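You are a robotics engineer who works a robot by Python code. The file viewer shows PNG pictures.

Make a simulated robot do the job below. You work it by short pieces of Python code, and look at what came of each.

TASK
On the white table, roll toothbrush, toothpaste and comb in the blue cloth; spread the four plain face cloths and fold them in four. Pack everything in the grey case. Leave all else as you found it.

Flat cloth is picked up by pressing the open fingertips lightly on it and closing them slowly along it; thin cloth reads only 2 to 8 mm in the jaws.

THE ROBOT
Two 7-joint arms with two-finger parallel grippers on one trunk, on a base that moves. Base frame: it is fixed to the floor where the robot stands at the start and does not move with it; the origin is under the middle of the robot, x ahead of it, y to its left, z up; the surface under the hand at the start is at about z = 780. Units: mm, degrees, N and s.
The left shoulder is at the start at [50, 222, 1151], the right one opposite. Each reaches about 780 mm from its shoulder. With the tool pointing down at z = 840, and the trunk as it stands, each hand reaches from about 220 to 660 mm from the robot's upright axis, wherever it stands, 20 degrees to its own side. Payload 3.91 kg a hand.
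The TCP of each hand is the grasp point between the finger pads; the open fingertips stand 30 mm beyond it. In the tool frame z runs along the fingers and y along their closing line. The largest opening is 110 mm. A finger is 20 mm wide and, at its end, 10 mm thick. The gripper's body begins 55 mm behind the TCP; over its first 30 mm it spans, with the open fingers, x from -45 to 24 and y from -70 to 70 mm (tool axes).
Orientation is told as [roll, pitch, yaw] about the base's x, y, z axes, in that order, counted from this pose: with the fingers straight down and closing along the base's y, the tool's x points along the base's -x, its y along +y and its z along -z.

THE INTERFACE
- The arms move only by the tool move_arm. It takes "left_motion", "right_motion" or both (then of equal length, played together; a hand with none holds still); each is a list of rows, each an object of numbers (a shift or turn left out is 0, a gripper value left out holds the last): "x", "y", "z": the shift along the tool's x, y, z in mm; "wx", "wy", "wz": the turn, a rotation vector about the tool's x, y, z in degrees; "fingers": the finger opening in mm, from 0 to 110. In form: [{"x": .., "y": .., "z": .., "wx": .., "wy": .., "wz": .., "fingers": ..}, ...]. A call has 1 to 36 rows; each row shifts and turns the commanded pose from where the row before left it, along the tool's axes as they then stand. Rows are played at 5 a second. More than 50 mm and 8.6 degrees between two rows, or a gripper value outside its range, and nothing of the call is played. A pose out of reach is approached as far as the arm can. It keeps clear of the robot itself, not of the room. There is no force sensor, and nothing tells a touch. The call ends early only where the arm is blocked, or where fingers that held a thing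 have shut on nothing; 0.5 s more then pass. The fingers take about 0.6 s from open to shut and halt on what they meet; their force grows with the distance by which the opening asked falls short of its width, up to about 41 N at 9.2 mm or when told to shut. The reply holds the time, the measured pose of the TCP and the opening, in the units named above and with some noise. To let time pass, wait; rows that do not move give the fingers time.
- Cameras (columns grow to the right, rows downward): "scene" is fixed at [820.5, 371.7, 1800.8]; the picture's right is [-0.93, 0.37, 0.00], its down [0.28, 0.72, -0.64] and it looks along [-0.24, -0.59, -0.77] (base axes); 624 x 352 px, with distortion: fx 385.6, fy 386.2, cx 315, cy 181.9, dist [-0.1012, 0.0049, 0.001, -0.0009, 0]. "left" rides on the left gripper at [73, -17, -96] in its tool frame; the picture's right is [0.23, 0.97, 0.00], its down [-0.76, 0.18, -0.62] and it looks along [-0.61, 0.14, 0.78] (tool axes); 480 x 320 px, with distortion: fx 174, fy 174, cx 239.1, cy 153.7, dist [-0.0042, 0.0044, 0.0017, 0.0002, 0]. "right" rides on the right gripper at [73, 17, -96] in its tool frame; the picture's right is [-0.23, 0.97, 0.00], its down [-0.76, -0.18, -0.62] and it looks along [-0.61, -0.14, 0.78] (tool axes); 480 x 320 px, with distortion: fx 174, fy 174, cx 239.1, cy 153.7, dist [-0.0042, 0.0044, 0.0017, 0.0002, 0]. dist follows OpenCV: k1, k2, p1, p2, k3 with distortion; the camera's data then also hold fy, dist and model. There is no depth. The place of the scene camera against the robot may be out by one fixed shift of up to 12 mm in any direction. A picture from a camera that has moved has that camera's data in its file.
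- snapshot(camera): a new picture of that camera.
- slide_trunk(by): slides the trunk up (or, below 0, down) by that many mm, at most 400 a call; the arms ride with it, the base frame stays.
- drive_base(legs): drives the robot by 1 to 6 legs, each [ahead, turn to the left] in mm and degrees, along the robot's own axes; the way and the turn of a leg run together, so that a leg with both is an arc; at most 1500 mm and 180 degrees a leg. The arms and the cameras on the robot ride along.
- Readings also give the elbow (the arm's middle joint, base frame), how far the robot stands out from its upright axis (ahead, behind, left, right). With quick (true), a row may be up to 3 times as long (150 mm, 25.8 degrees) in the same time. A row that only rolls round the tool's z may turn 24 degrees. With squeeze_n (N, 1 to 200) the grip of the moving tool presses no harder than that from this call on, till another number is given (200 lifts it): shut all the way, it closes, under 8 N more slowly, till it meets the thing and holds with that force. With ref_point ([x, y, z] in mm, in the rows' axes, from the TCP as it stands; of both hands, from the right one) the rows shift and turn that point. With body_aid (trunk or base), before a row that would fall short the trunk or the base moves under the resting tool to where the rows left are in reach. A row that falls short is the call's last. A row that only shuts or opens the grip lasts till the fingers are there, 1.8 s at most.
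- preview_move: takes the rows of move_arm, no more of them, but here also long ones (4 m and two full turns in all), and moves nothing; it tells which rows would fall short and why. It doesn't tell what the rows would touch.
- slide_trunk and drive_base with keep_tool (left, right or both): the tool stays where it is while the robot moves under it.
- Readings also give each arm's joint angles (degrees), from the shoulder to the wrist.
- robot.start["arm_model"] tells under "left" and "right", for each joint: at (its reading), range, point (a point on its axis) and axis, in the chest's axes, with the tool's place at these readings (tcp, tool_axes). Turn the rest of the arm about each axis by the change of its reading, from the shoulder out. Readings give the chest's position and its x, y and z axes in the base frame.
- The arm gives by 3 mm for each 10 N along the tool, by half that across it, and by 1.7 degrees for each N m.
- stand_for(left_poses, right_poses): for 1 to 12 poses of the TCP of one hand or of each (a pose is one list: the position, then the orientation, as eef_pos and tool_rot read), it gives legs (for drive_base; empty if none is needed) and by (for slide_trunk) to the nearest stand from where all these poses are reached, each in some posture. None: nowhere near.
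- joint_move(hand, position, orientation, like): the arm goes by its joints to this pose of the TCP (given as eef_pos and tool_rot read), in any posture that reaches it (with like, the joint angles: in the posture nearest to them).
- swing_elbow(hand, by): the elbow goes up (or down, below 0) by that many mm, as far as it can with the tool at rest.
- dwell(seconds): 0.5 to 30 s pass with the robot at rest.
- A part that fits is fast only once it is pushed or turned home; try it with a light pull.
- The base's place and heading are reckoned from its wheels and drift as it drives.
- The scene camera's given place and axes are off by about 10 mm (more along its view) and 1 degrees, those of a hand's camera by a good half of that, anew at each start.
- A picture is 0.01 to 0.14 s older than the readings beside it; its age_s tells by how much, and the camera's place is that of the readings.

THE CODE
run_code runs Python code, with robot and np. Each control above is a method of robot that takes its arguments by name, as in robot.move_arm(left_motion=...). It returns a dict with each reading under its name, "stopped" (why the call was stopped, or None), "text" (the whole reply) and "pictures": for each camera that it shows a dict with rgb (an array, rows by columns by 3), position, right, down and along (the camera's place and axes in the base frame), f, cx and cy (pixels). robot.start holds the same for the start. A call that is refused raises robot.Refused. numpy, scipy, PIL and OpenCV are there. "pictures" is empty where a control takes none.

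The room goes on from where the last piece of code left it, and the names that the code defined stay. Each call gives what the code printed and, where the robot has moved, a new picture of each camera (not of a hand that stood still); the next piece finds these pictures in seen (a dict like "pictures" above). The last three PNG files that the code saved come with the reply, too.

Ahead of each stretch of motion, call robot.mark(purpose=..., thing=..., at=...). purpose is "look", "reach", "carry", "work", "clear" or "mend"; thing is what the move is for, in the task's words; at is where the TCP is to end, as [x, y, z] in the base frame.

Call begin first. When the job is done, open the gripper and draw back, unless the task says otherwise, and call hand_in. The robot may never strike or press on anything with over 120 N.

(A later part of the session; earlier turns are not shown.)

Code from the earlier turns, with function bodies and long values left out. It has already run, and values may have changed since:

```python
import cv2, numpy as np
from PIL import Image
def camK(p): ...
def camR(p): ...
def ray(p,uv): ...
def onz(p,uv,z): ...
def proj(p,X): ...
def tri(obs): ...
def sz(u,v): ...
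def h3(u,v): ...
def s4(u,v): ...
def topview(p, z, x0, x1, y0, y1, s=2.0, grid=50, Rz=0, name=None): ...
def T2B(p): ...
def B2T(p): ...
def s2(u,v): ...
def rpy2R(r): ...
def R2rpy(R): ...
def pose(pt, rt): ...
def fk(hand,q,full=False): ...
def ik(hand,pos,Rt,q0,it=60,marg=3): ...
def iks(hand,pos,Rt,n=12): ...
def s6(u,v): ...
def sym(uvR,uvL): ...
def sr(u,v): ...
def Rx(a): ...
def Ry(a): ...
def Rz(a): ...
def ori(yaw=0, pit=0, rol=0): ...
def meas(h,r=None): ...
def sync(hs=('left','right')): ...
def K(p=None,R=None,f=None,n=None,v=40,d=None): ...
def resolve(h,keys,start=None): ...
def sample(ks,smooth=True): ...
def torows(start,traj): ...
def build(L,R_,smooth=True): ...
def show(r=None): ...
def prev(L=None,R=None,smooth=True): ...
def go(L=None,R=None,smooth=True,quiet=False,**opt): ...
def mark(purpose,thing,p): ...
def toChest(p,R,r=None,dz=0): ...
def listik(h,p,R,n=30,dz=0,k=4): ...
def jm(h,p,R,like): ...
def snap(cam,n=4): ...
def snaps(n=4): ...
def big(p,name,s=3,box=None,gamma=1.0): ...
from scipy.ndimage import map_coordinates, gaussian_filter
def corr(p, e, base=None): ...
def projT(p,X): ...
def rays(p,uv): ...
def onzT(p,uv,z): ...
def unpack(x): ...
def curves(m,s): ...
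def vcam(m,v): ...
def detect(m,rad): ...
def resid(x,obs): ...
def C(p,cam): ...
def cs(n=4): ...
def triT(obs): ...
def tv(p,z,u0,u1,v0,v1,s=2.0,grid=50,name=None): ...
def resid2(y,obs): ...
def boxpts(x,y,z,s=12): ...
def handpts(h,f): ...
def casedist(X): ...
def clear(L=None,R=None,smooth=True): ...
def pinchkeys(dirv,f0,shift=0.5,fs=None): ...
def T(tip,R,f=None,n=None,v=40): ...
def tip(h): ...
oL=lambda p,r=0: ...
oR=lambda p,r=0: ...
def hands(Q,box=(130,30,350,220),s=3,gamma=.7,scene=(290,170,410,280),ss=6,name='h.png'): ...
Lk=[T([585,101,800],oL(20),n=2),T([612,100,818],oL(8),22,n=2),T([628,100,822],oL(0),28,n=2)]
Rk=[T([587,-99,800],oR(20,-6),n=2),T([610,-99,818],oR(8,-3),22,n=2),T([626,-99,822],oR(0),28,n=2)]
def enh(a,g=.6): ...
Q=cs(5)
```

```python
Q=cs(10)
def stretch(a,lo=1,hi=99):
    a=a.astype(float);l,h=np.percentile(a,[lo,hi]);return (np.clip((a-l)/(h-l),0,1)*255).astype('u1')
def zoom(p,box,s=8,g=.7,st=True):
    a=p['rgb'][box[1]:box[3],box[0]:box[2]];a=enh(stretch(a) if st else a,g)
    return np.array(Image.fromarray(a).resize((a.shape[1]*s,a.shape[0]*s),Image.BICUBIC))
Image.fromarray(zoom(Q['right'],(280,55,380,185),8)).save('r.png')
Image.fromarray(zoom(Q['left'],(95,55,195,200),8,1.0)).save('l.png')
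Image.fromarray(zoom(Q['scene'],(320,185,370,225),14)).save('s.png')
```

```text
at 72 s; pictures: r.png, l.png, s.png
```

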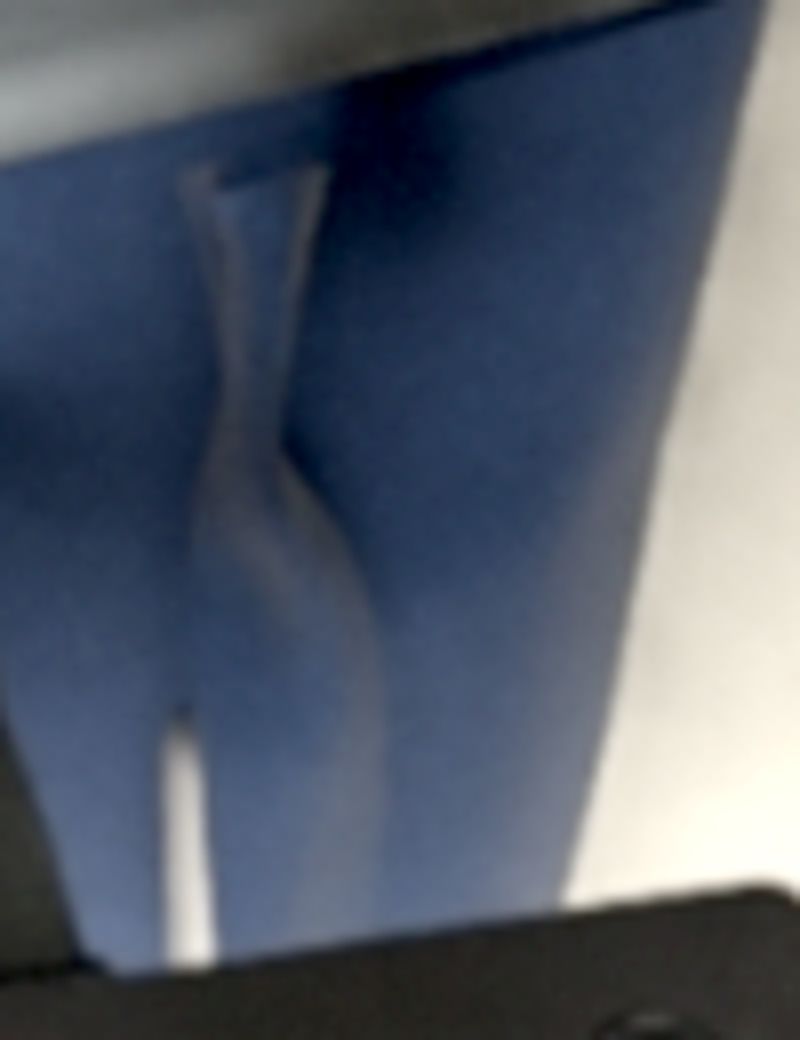

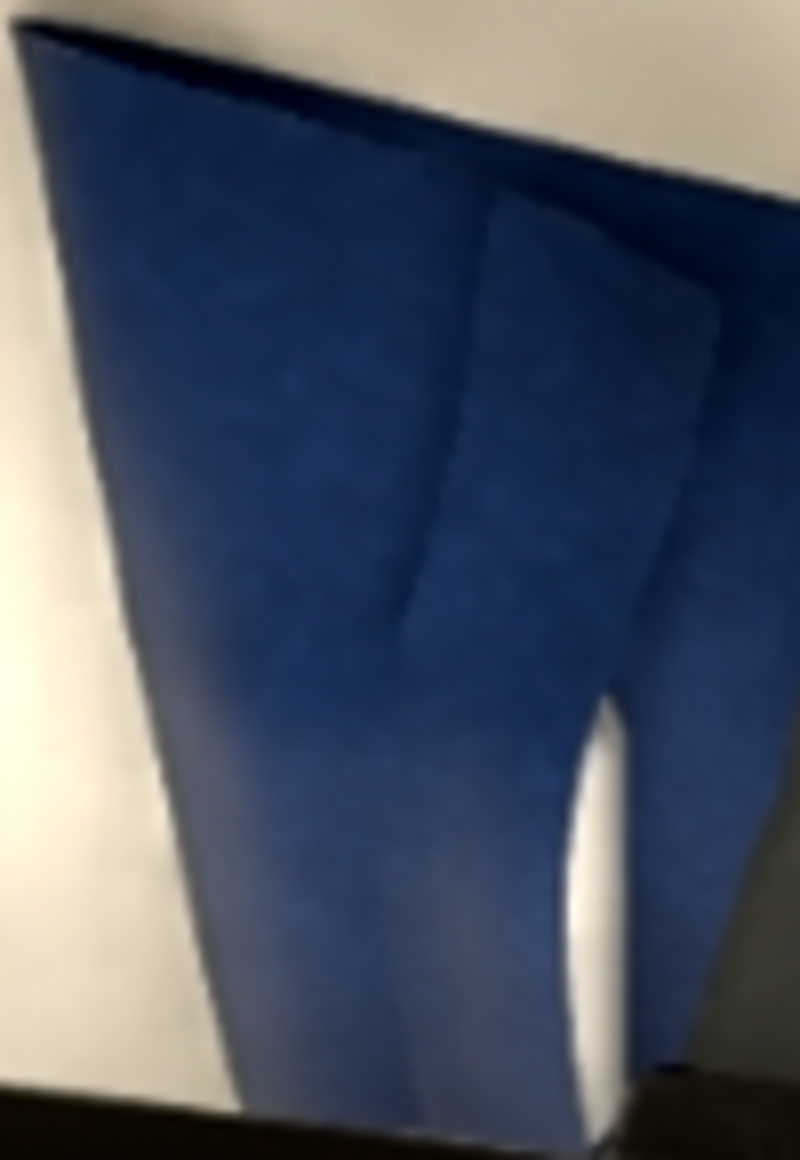

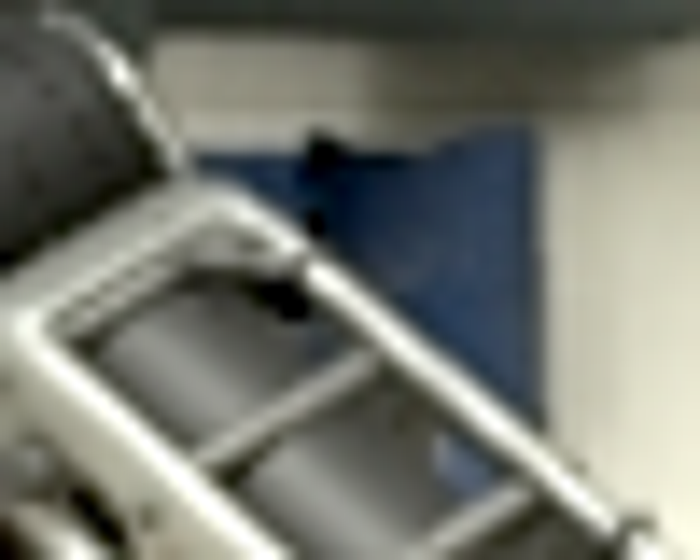

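```python
QA=Q
mark('mend','blue cloth',[556,100,862])
Lk=[T([556,100,832],oL(0),40,n=3)];Rk=[T([550,-85,832],oR(0),34,n=3)]
clear(Lk,Rk)
r=go(Lk,Rk)
Q=cs(8)
Image.fromarray(zoom(Q['right'],(170,40,330,190),7)).save('r.png')
Image.fromarray(zoom(Q['left'],(160,40,320,200),7,.9)).save('l.png')
Image.fromarray(zoom(Q['scene'],(305,185,385,270),11)).save('s.png')
```

```text
3 {'left case': (207.9, 1), 'left tip-table': (45.3, 1), 'left body-table': (130.3, 1), 'right case': (39.4, 1), 'right tip-table': (45.3, 1), 'right body-table': (130.3, 1), 'hands': (95.1, 3)}
left [555.7  99.6 861.7] err [-0.3 -0.4 -0.3] [ 0.2 -0.  -0.1] gap 40.3 q [81.6, 24.2, -97.0, 89.6, 82.1, -79.7, -23.5]
right [548.8 -85.7 862.3] err [-1.2 -0.7  0.3] [ 0.1 -0.3 -0.2] gap 35.3 q [82.9, 30.8, -98.9, 94.5, 82.6, -77.8, -24.7]
t 73.7 chest [  98.3   28.4 1150.2] stopped None
at 74 s; pictures: scene, right, left, r.png, l.png, s.png
```

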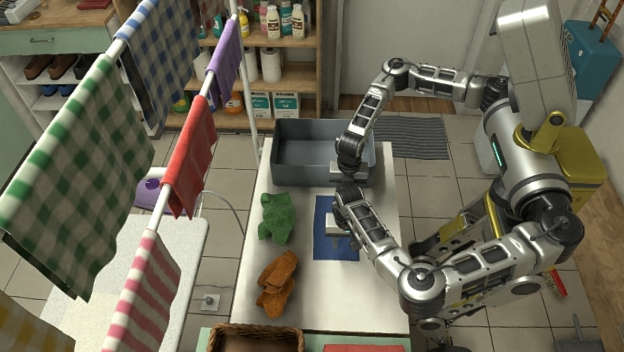

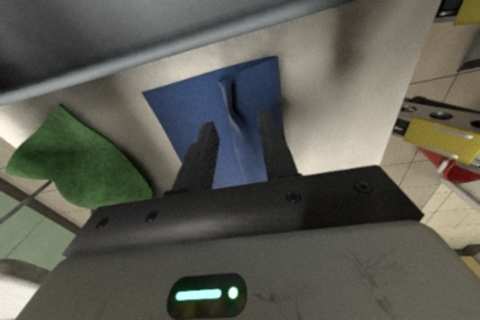

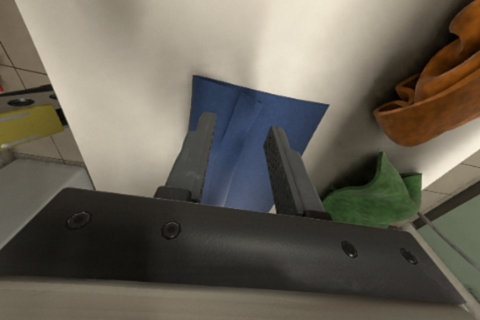

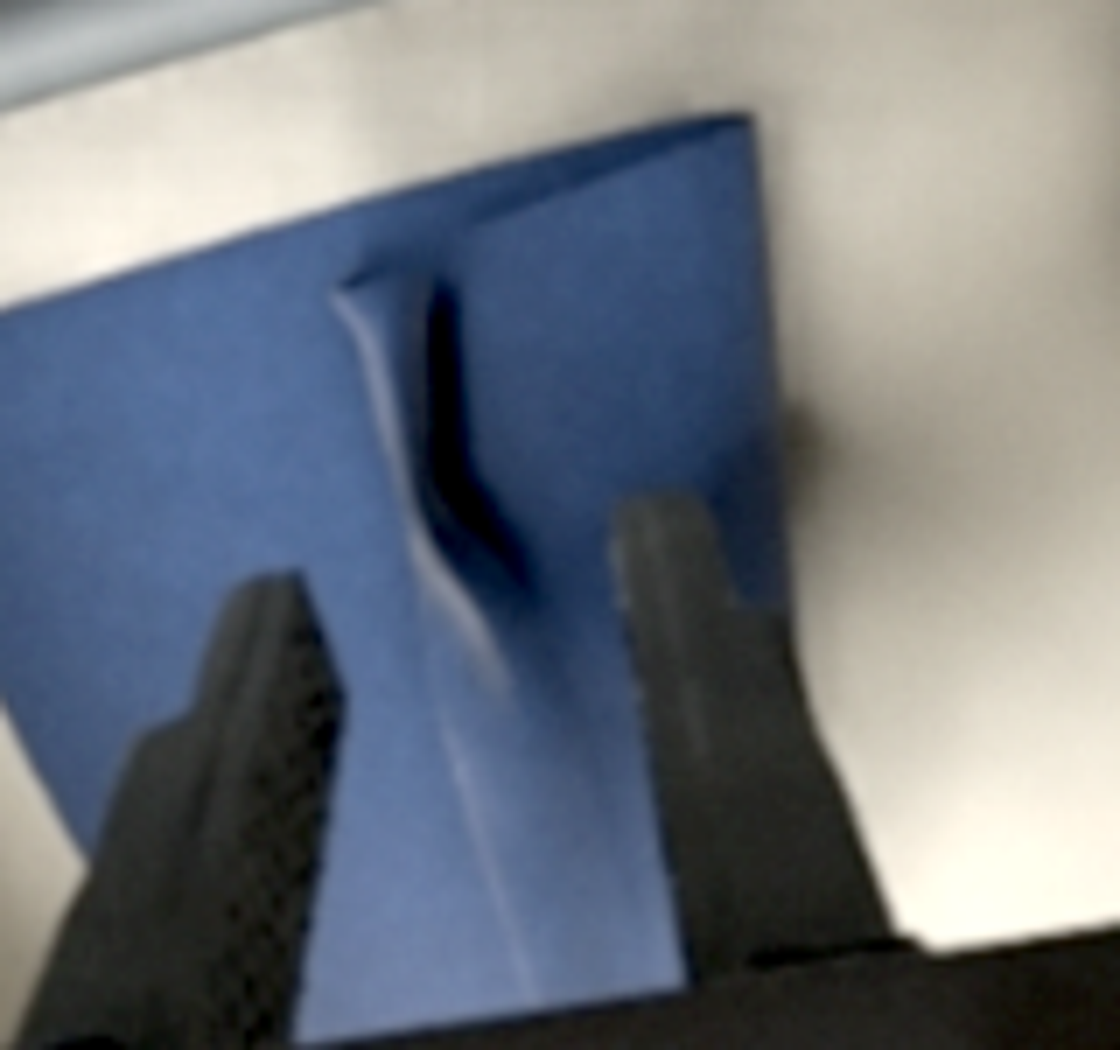

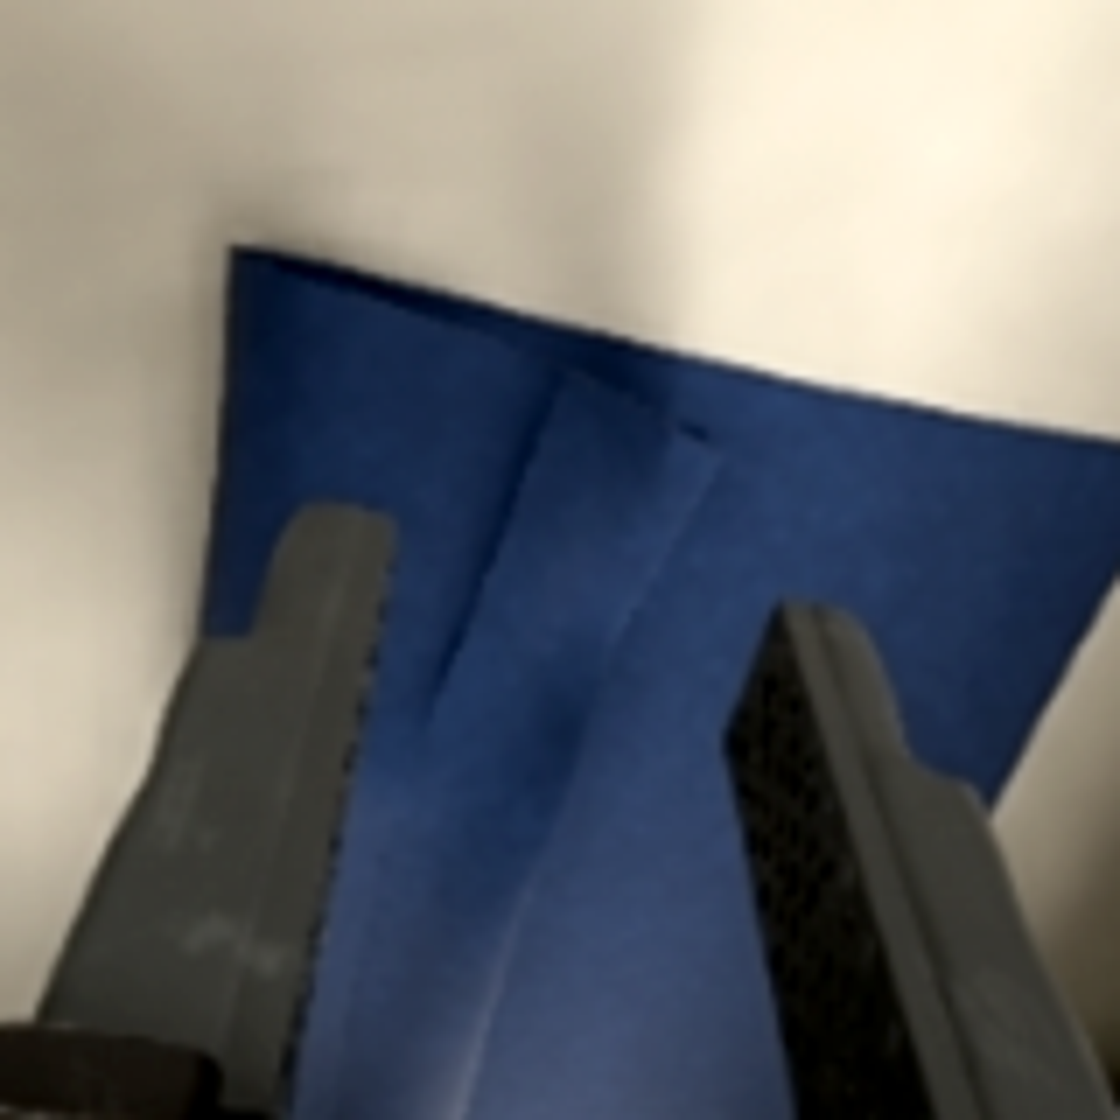

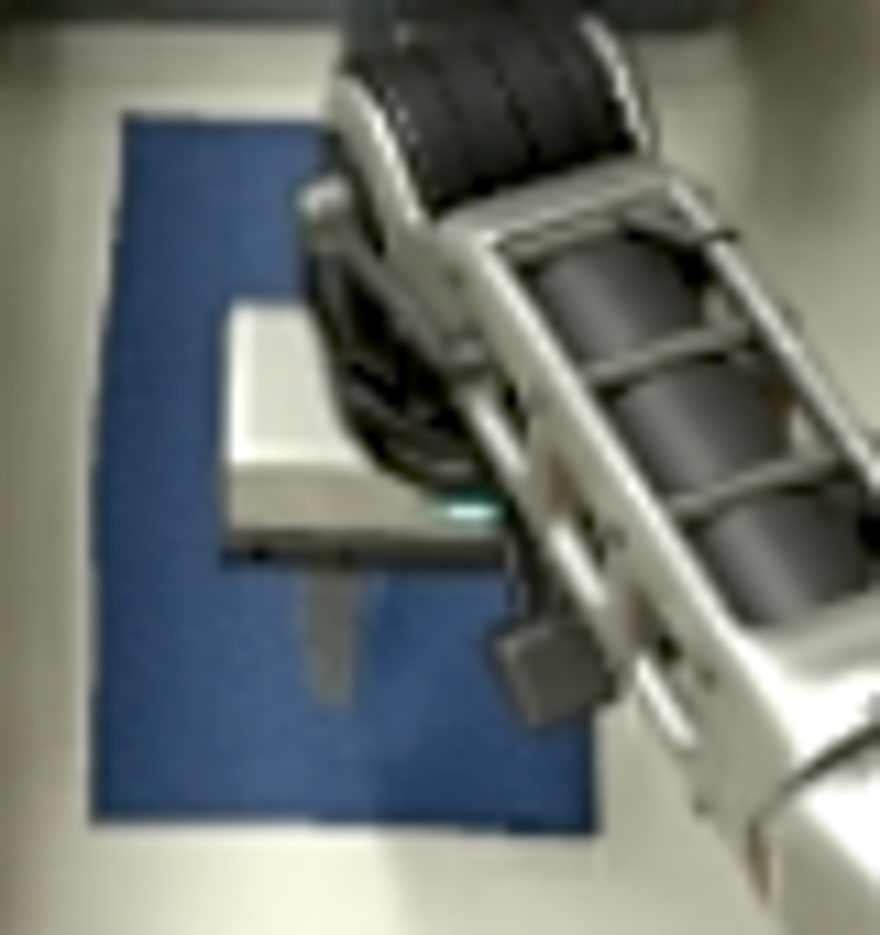

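```python
def zp(box,s): return lambda u,v:(box[0]+(u+.5)/s-.5,box[1]+(v+.5)/s-.5)
ra=zp((280,55),8);la=zp((95,55),8);rb=zp((170,40),7);lb=zp((160,40),7)
print('R apex end',triT([(QA['right'],ra(190,168)),(Q['right'],rb(335,290))]))
print('R apex end alt',triT([(QA['right'],ra(220,192)),(Q['right'],rb(335,290))]))
print('R corner',triT([(QA['right'],ra(328,168)),(Q['right'],rb(430,265))]))
print('R kink',triT([(QA['right'],ra(235,460)),(Q['right'],rb(420,545))]))
print('R fold end',triT([(QA['right'],ra(765,-8)),(Q['right'],rb(752,115))]))
print('L corner',triT([(QA['left'],la(495,185)),(Q['left'],lb(570,365))]))
print('L hinge',triT([(QA['left'],la(718,298)),(Q['left'],lb(724,455))]))
print('L shadow end',triT([(QA['left'],la(402,640)),(Q['left'],lb(428,720))]))
print('L fold end',triT([(QA['left'],la(12,20)),(Q['left'],lb(230,247))]))
print('L hinge/tube',triT([(QA['left'],la(608,692)),(Q['left'],lb(530,890))]))
Image.fromarray(np.vstack([enh(np.hstack([tv(Q['left'],z,490,600,-20,140,4,20),tv(Q['right'],z,490,600,-140,20,4,20)])) for z in (790,805)])).save('t.png')
```

```text
R apex end (array([ 562. , -114.7,  788.7]), [1.1, 1.1])
R apex end alt (array([ 560.8, -115.3,  796.2]), [0.2, 0.2])
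R corner (array([ 548.4, -114.1,  792.5]), [0.5, 0.5])
R kink (array([559.3, -80.5, 796.7]), [2.5, 2.5])
R fold end (array([ 505. , -120.6,  789.2]), [0.9, 0.9])
L corner (array([553.4, 112.5, 784.5]), [0.3, 0.3])
L hinge (array([577. , 106. , 786.4]), [0.0, 0.0])
L shadow end (array([543.5,  59.8, 796.3]), [0.2, 0.2])
L fold end (array([507.9, 117.6, 783.5]), [0.1, 0.1])
L hinge/tube (array([565.6,  50.4, 804.5]), [10.9, 10.9])
at 74 s; pictures: t.png
```

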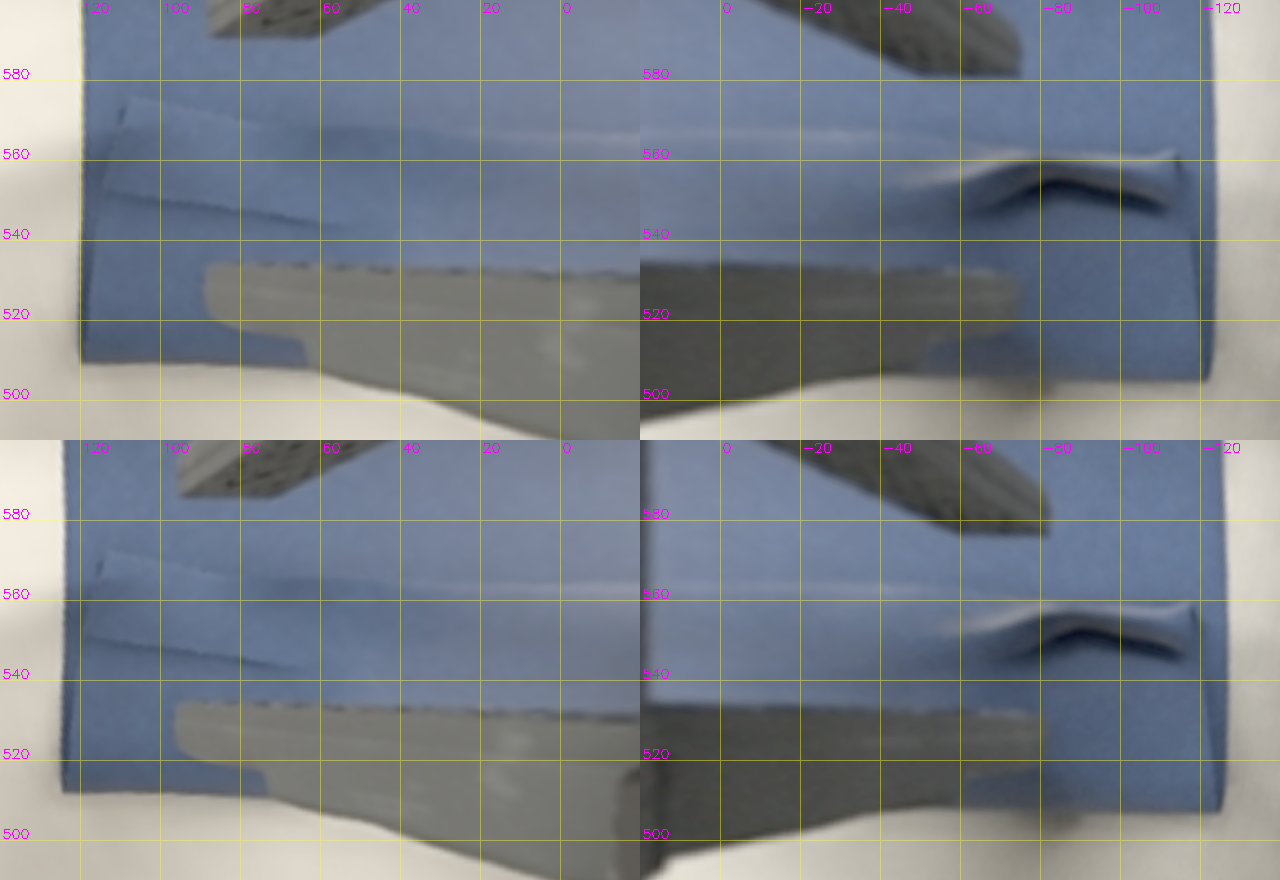

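```python
def sweep(a,b,u0,u1,v0,v1,zs,s=1.5,win=(4,10),hp=3):
    sc=[]
    for z in zs:
        A=tv(a,z,u0,u1,v0,v1,s,0).astype('f4').mean(2);B=tv(b,z,u0,u1,v0,v1,s,0).astype('f4').mean(2)
        A=np.log(A+5);B=np.log(B+5);A=gaussian_filter(A,.8)-gaussian_filter(A,hp);B=gaussian_filter(B,.8)-gaussian_filter(B,hp)
        A=np.clip(A,-.02,.02);B=np.clip(B,-.02,.02)
        g=lambda X:gaussian_filter(X,win)
        sc.append(g(A*B)/np.sqrt(g(A*A)*g(B*B)+1e-12))
    return np.array(sc)
zs=np.arange(778,830,1.)
rows=[]
for h,v0,v1,vs in(('left',-10,125,(105,80,55,30)),('right',-125,10,(-100,-70,-45,-20))):
    sc=sweep(QA[h],Q[h],490,600,v0,v1,zs)
    row=[]
    for v in vs:
        sl=sc[::-1,::-1,int((v1-v)*1.5)];im=cv2.resize((np.clip(sl,0,1)*255).astype('u1'),(440,208),interpolation=cv2.INTER_NEAREST)
        im=cv2.cvtColor(cv2.applyColorMap(im,cv2.COLORMAP_JET),cv2.COLOR_BGR2RGB);cv2.putText(im,f'v={v}',(5,15),0,.5,(255,255,255),1)
        for u in range(500,600,20): cv2.putText(im,str(u),((u-490)*4-12,203),0,.35,(255,255,255),1)
        for z in range(790,830,10): cv2.putText(im,str(z),(410,int((829.5-z)*4)+4),0,.35,(255,255,255),1)
        row.append(im)
    rows.append(np.vstack(row))
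Image.fromarray(np.hstack(rows)).save('t.png')
```

```text
at 74 s; pictures: t.png
```

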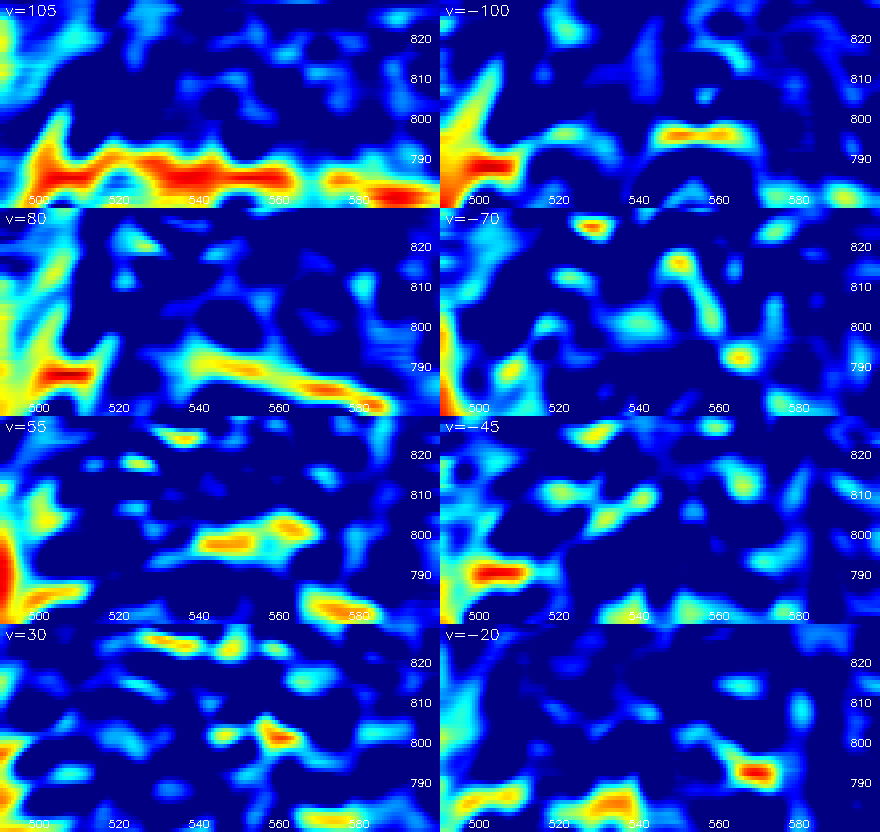

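```python
Lk=[T([544,98,805],oL(0),14,n=3),T([547,98,790],oL(0),n=2),T([548,98,781],oL(0),n=2)]
Rk=[T([536,-97,806],oR(0),14,n=3),T([546,-97,792],oR(0),n=2),T([553,-97,781],oR(0),n=2)]
clear(Lk,Rk)
mark('mend','blue cloth',[548,98,811])
r=go(Lk,Rk)
Q=cs(2);hands(Q,box=(150,30,330,200),s=4)
```

```text
7 {'left case': (204.8, 3), 'left tip-table': (1.0, 7), 'left body-table': (86.0, 7), 'right case': (6.0, 7), 'right tip-table': (1.0, 7), 'right body-table': (86.0, 7), 'hands': (100.1, 1)}
left [549.   97.5 812.1] err [ 1.  -0.5  1.1] [ 0.2 -0.2 -0.1] gap 14.0 q [76.3, 22.8, -99.3, 87.1, 77.5, -75.2, -23.1]
right [552.2 -97.4 812. ] err [-0.8 -0.4  1. ] [ 0.1 -0.  -0.1] gap 14.0 q [78.2, 30.3, -101.7, 89.8, 79.5, -72.4, -27.7]
t 75.6 chest [  98.    28.3 1150.6] stopped None
at 76 s; pictures: scene, right, left, h.png
```

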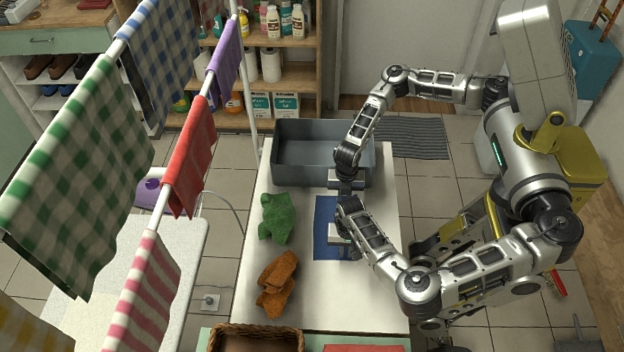

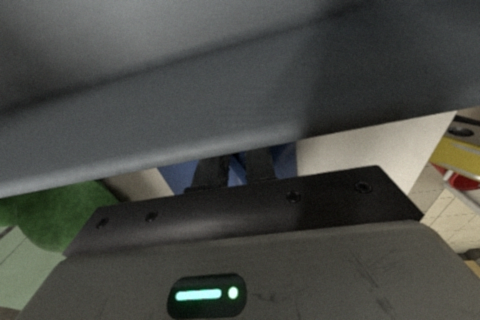

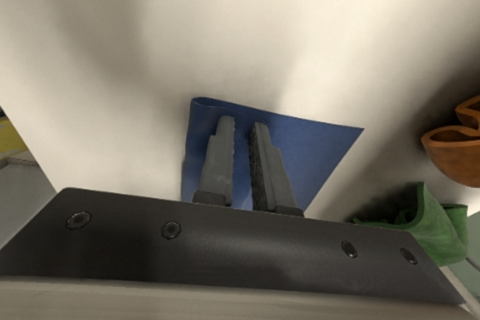

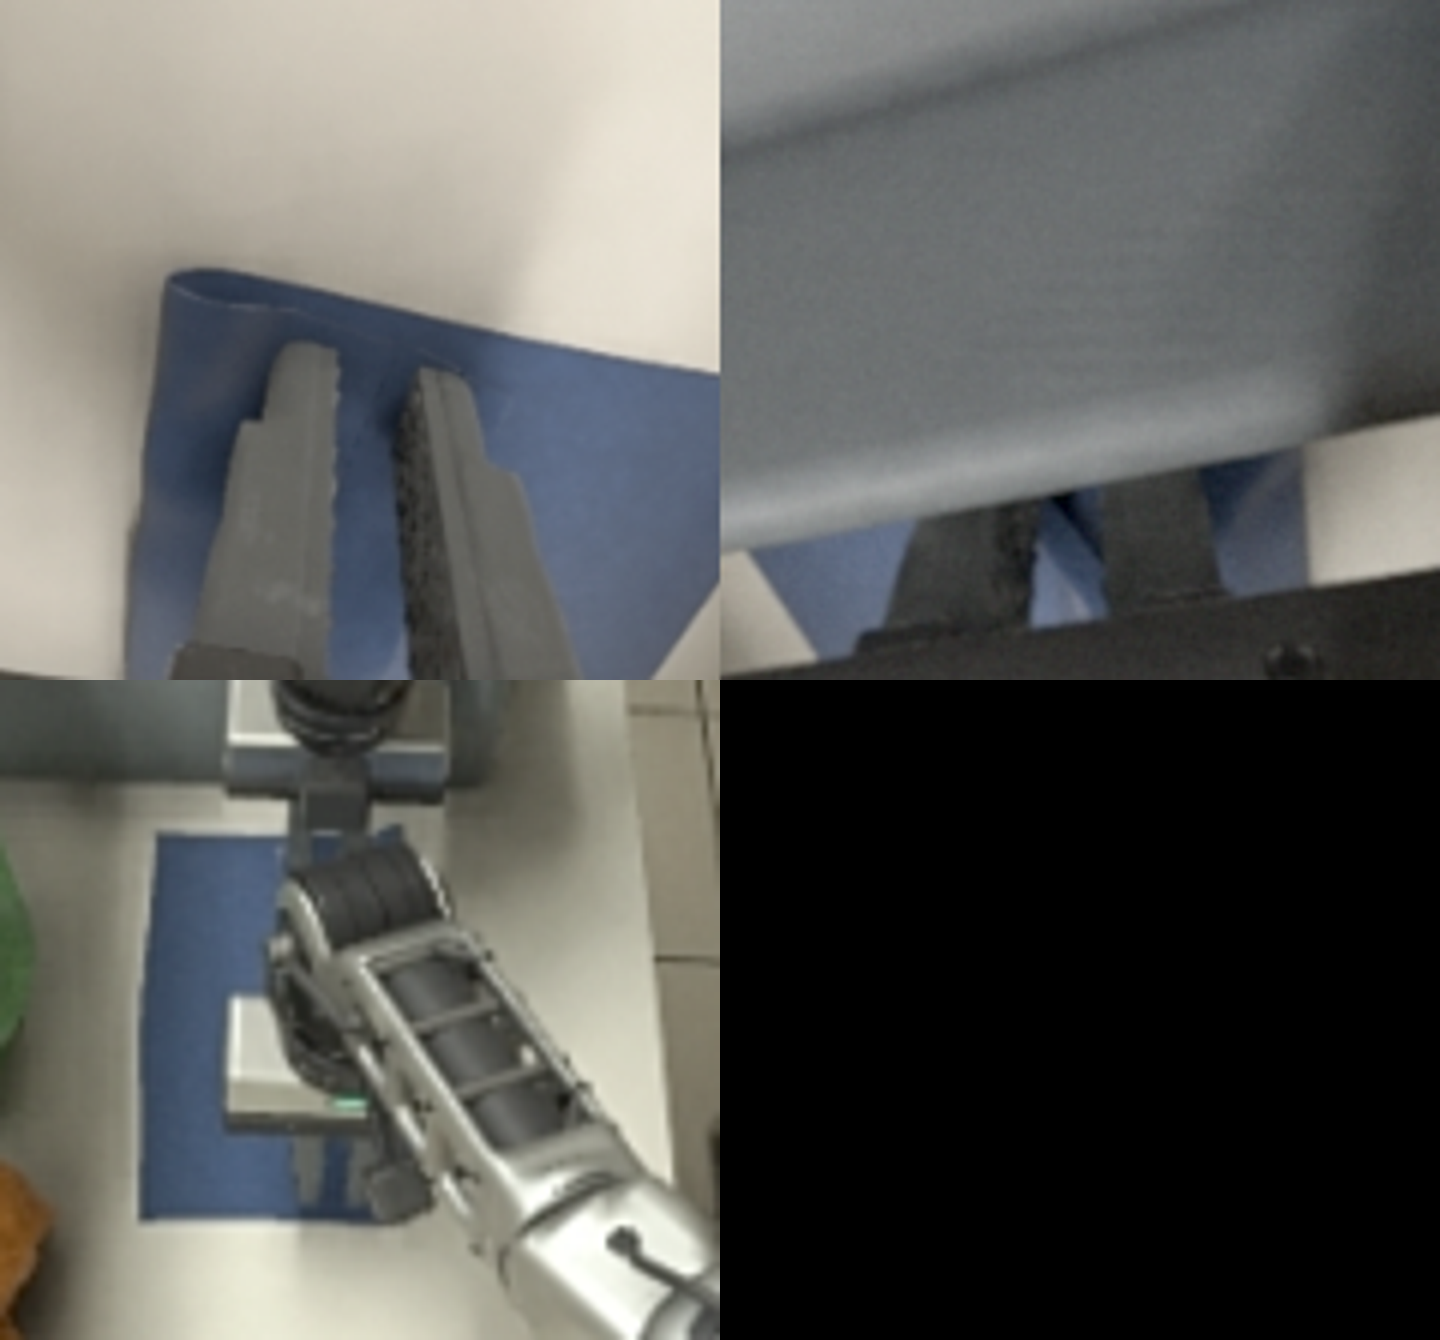

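```python
ks=lambda:[K(d=[3.0,0,-.15],f=14+6*(i+1),n=1) for i in range(6)]+[K(n=1)]
r=go(ks(),ks(),smooth=False)
Q=cs(3);hands(Q,box=(150,30,330,200),s=4)
```

```text
left [565.3  96.7 812.1] err [-0.7 -1.3  2. ] [ 0.1 -0.2 -0.2] gap 49.7 q [76.2, 21.3, -98.6, 82.5, 78.4, -75.1, -26.5]
right [570.2 -97.5 811.9] err [-0.8 -0.5  1.8] [ 0.1 -0.1 -0.1] gap 50.4 q [78.0, 28.5, -100.9, 84.9, 80.5, -72.6, -30.9]
t 77.1 chest [  97.9   28.3 1150.5] stopped None
at 77 s; pictures: scene, right, left, h.png
```

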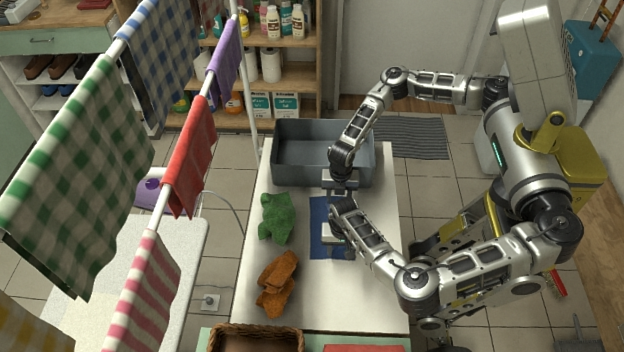

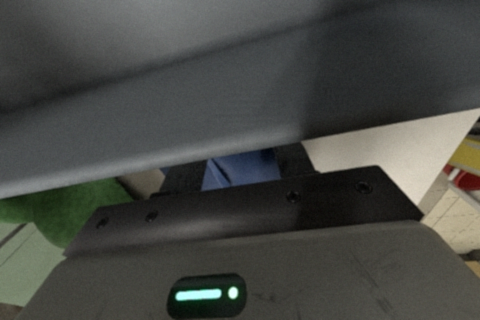

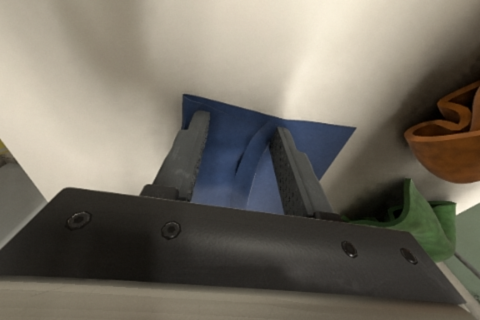

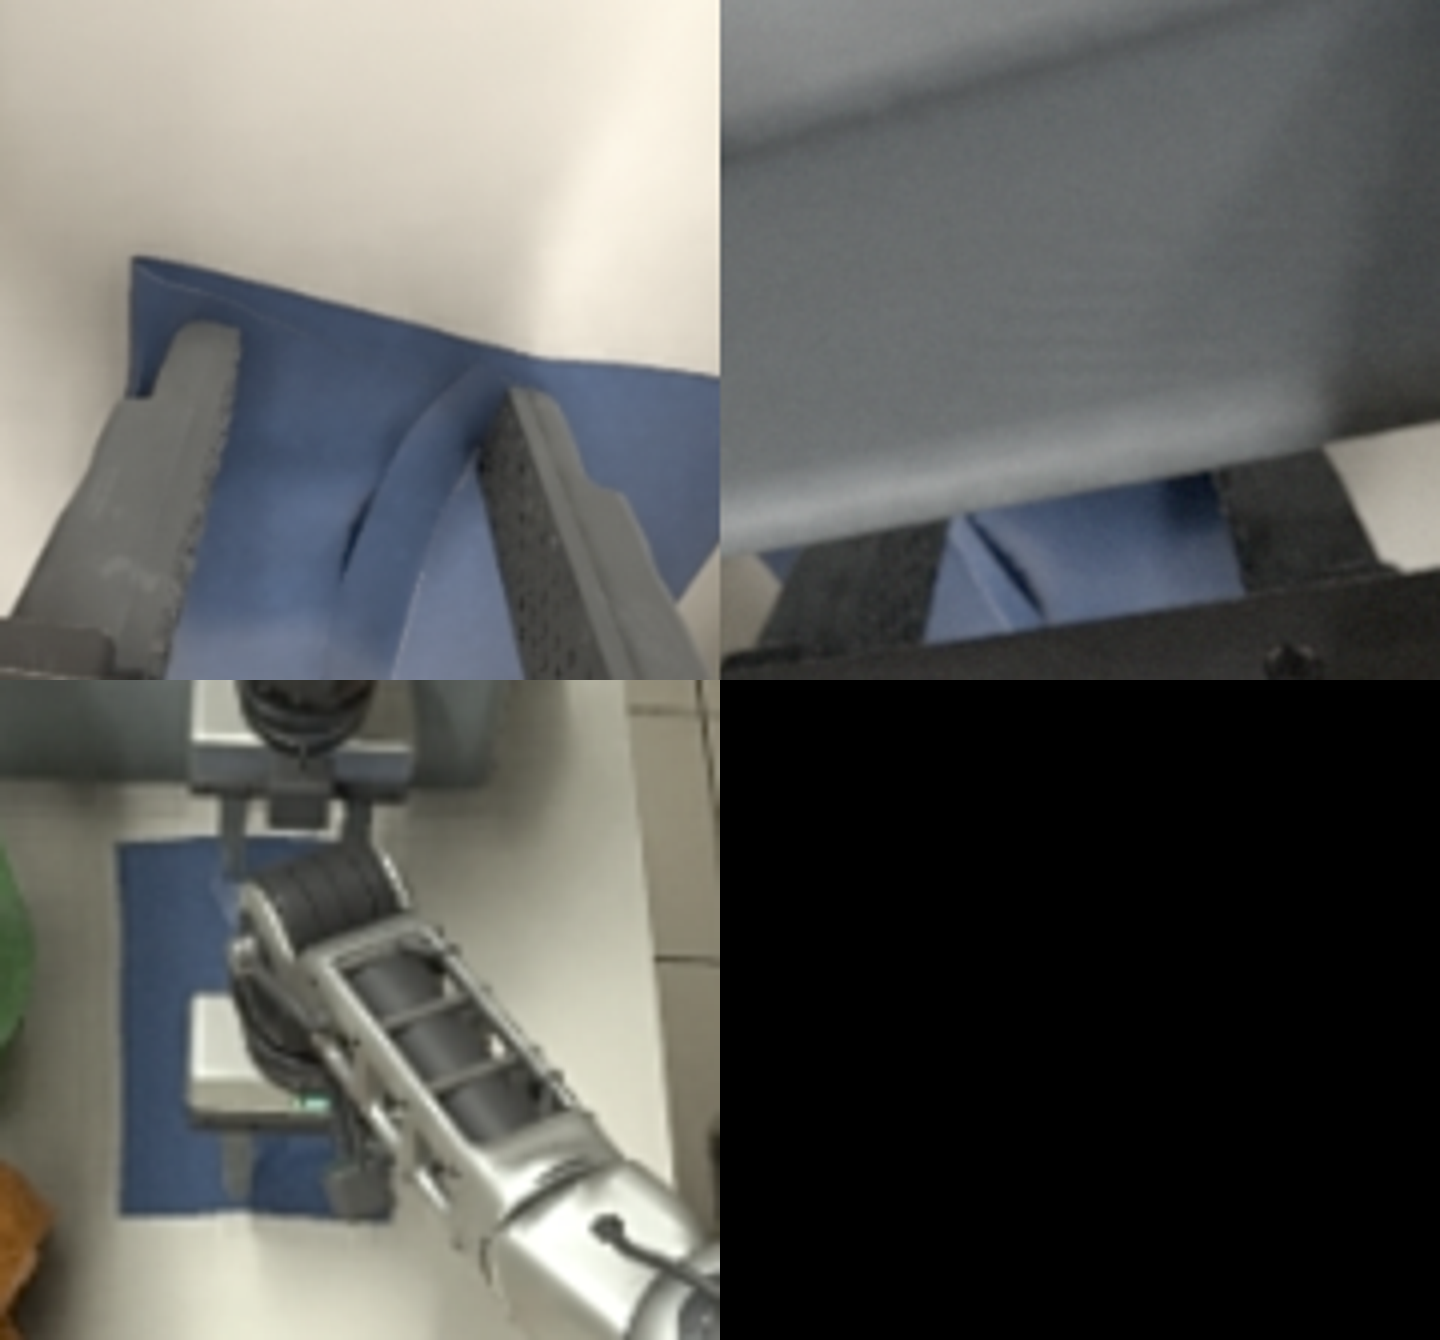

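```python
ks=lambda:[K(d=[2.5,0,.3],f=50+6*(i+1),n=1) for i in range(3)]+[K(n=1)]
r=go(ks(),ks(),smooth=False,quiet=True)
Q1=cs(2)
mark('reach','blue cloth',[635,100,855])
Lk=[K(d=[2,0,12],n=1),T([600,100,820],oL(0),50,n=2),T([635,100,825],oL(0),30,n=2)]
Rk=[K(d=[2,0,12],n=1),T([603,-92,820],oR(0),50,n=2),T([635,-88,825],oR(0),30,n=2)]
clear(Lk,Rk)
r=go(Lk,Rk)
Q=cs(6);hands(Q,box=(90,20,390,210),s=3)
Image.fromarray(np.vstack([enh(np.hstack([tv(Q['left'],z,490,690,-20,140,4,20),tv(Q['right'],z,490,690,-140,20,4,20)])) for z in (783,)])).save('t.png')
```

```text
5 {'left case': (204.8, 1), 'left tip-table': (13.0, 1), 'left body-table': (98.0, 1), 'right case': (18.0, 1), 'right tip-table': (13.0, 1), 'right body-table': (98.0, 1), 'hands': (98.0, 5)}
left [635.1  99.4 855.2] err [ 0.1 -0.6  0.2] [ 0.   0.1 -0.1] gap 33.1 q [79.7, 14.7, -93.7, 63.5, 83.8, -80.0, -40.5]
right [634.8 -89.1 855.7] err [-0.2 -1.1  0.7] [ 0.1  0.2 -0.1] gap 32.0 q [81.9, 20.3, -97.5, 66.8, 87.3, -77.6, -42.6]
t 79.6 chest [  98.3   28.4 1151.2] stopped None
at 80 s; pictures: scene, right, left, h.png, t.png
```

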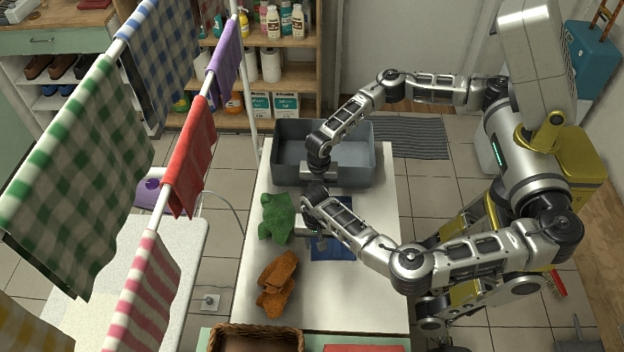

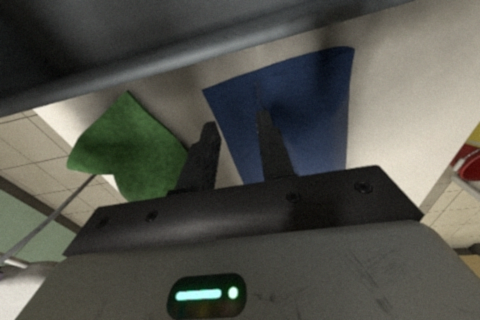

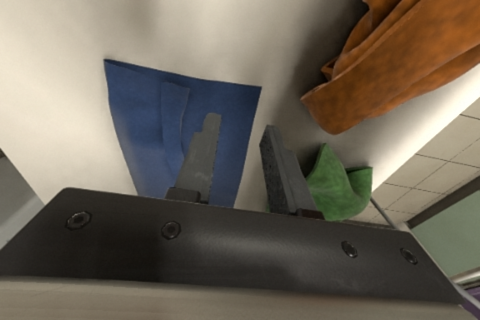

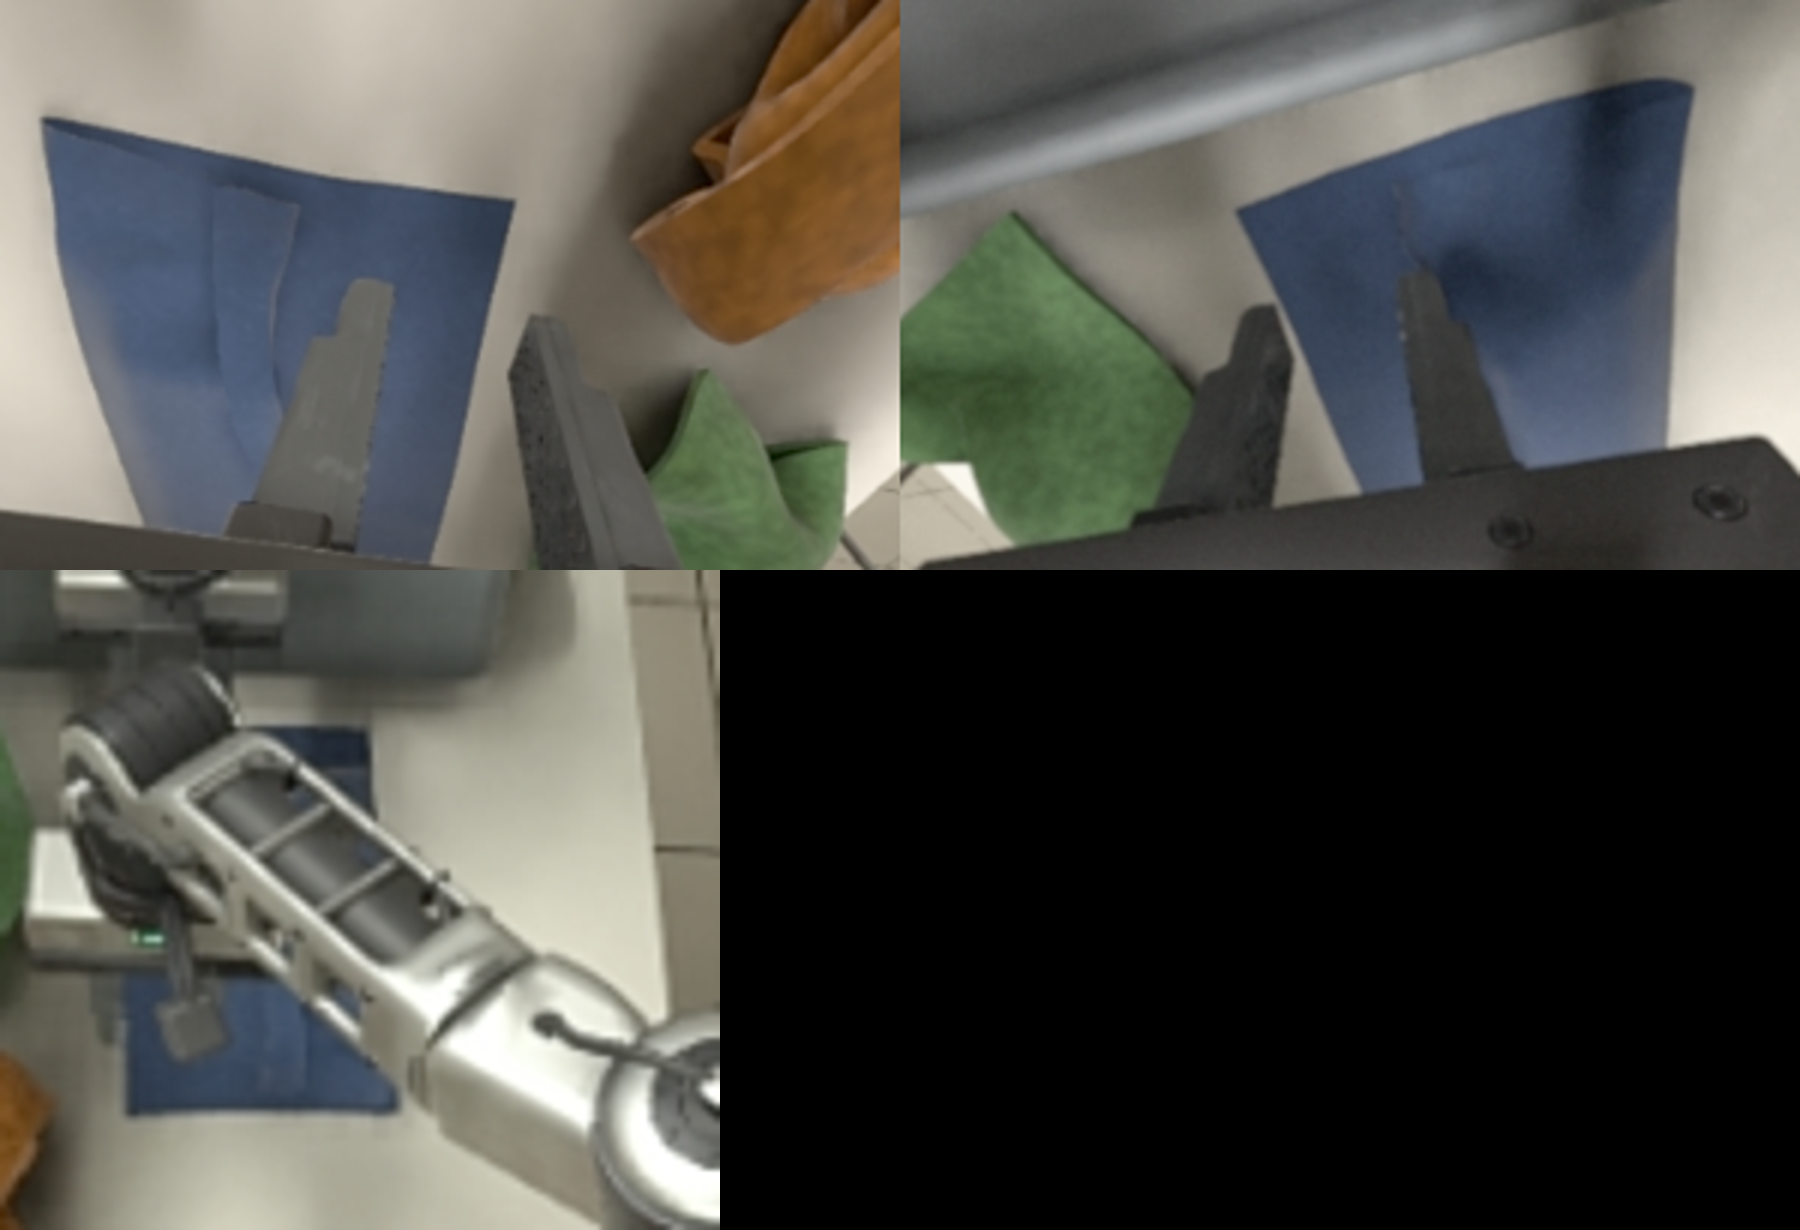

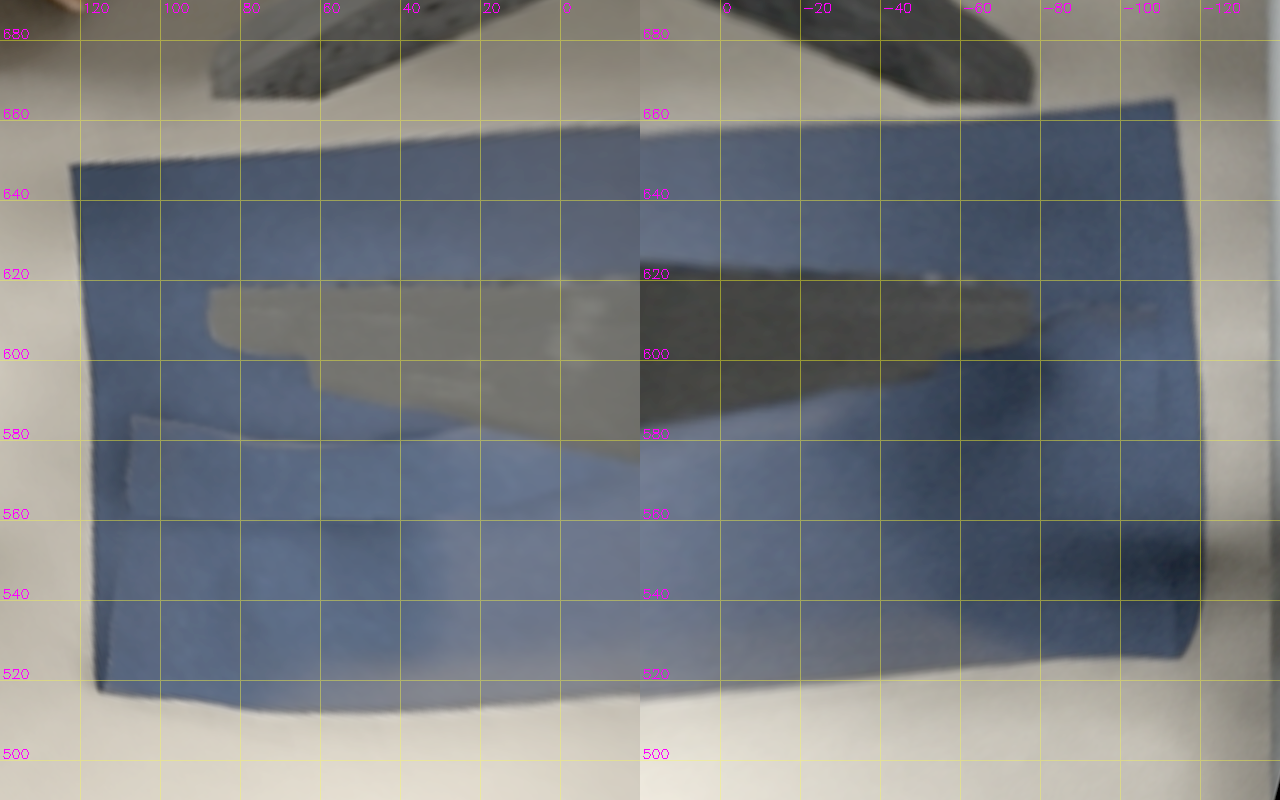

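```python
Y=3.5
Lk=[T([642,97,815],ori(-40),30,n=6),T([648,97,800],ori(Y),n=6),T([648,97,779.8],ori(Y),n=3)]
Rk=[T([648,-80,818],ori(45),30,n=6),T([659,-85,800],ori(Y),n=6),T([659,-85,779.8],ori(Y),n=3)]
clear(Lk,Rk);prev(Lk,Rk)
```

```text
15 {'left case': (188.3, 8), 'left tip-table': (-0.2, 15), 'left body-table': (84.8, 15), 'right case': (7.0, 11), 'right tip-table': (-0.2, 15), 'right body-table': (84.8, 15), 'hands': (49.7, 8)}
rows 15 max step 8.0
every row is in reach
at 80 s; pictures: scene
```

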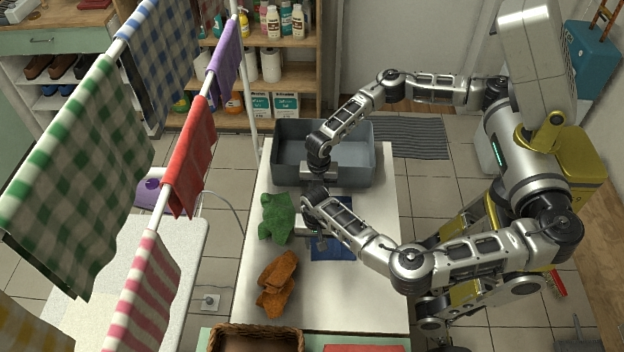

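```python
mark('reach','blue cloth',[648,97,810])
r=go(Lk,Rk)
mark('work','blue cloth',[648,87,810])
r=go(pinchkeys([0,-1,0],30,.5),pinchkeys([0,1,0],30,.5),smooth=False)
Q=cs(3);hands(Q,box=(150,30,330,200),s=4)
```

```text
left [648.3  96.2 811.2] err [ 0.3 -0.8  1.4] [ 0.1 -0.1  0. ] gap 29.9 q [75.0, 9.8, -93.6, 52.7, 81.6, -76.2, 48.4]
right [658.3 -85.7 811.2] err [-0.7 -0.7  1.4] [ 0.1  0.1 -0. ] gap 29.2 q [76.9, 13.3, -97.4, 51.7, 86.4, -74.1, 35.8]
t 83.0 chest [  98.    28.3 1150.4] stopped None
left [648.5  85.3 811.2] err [ 0.5 -0.7  1.4] [ 0.1 -0.3  0.1] gap 1.8 q [74.8, 7.9, -93.4, 51.2, 81.2, -76.4, 48.9]
right [658.1 -74.6 811.2] err [-0.9 -0.6  1.4] [-0.1 -0.  -0.1] gap 1.4 q [76.8, 11.6, -97.2, 50.7, 86.0, -74.3, 36.6]
t 84.6 chest [  98.    28.3 1150.3] stopped None
at 85 s; pictures: scene, right, left, h.png
```

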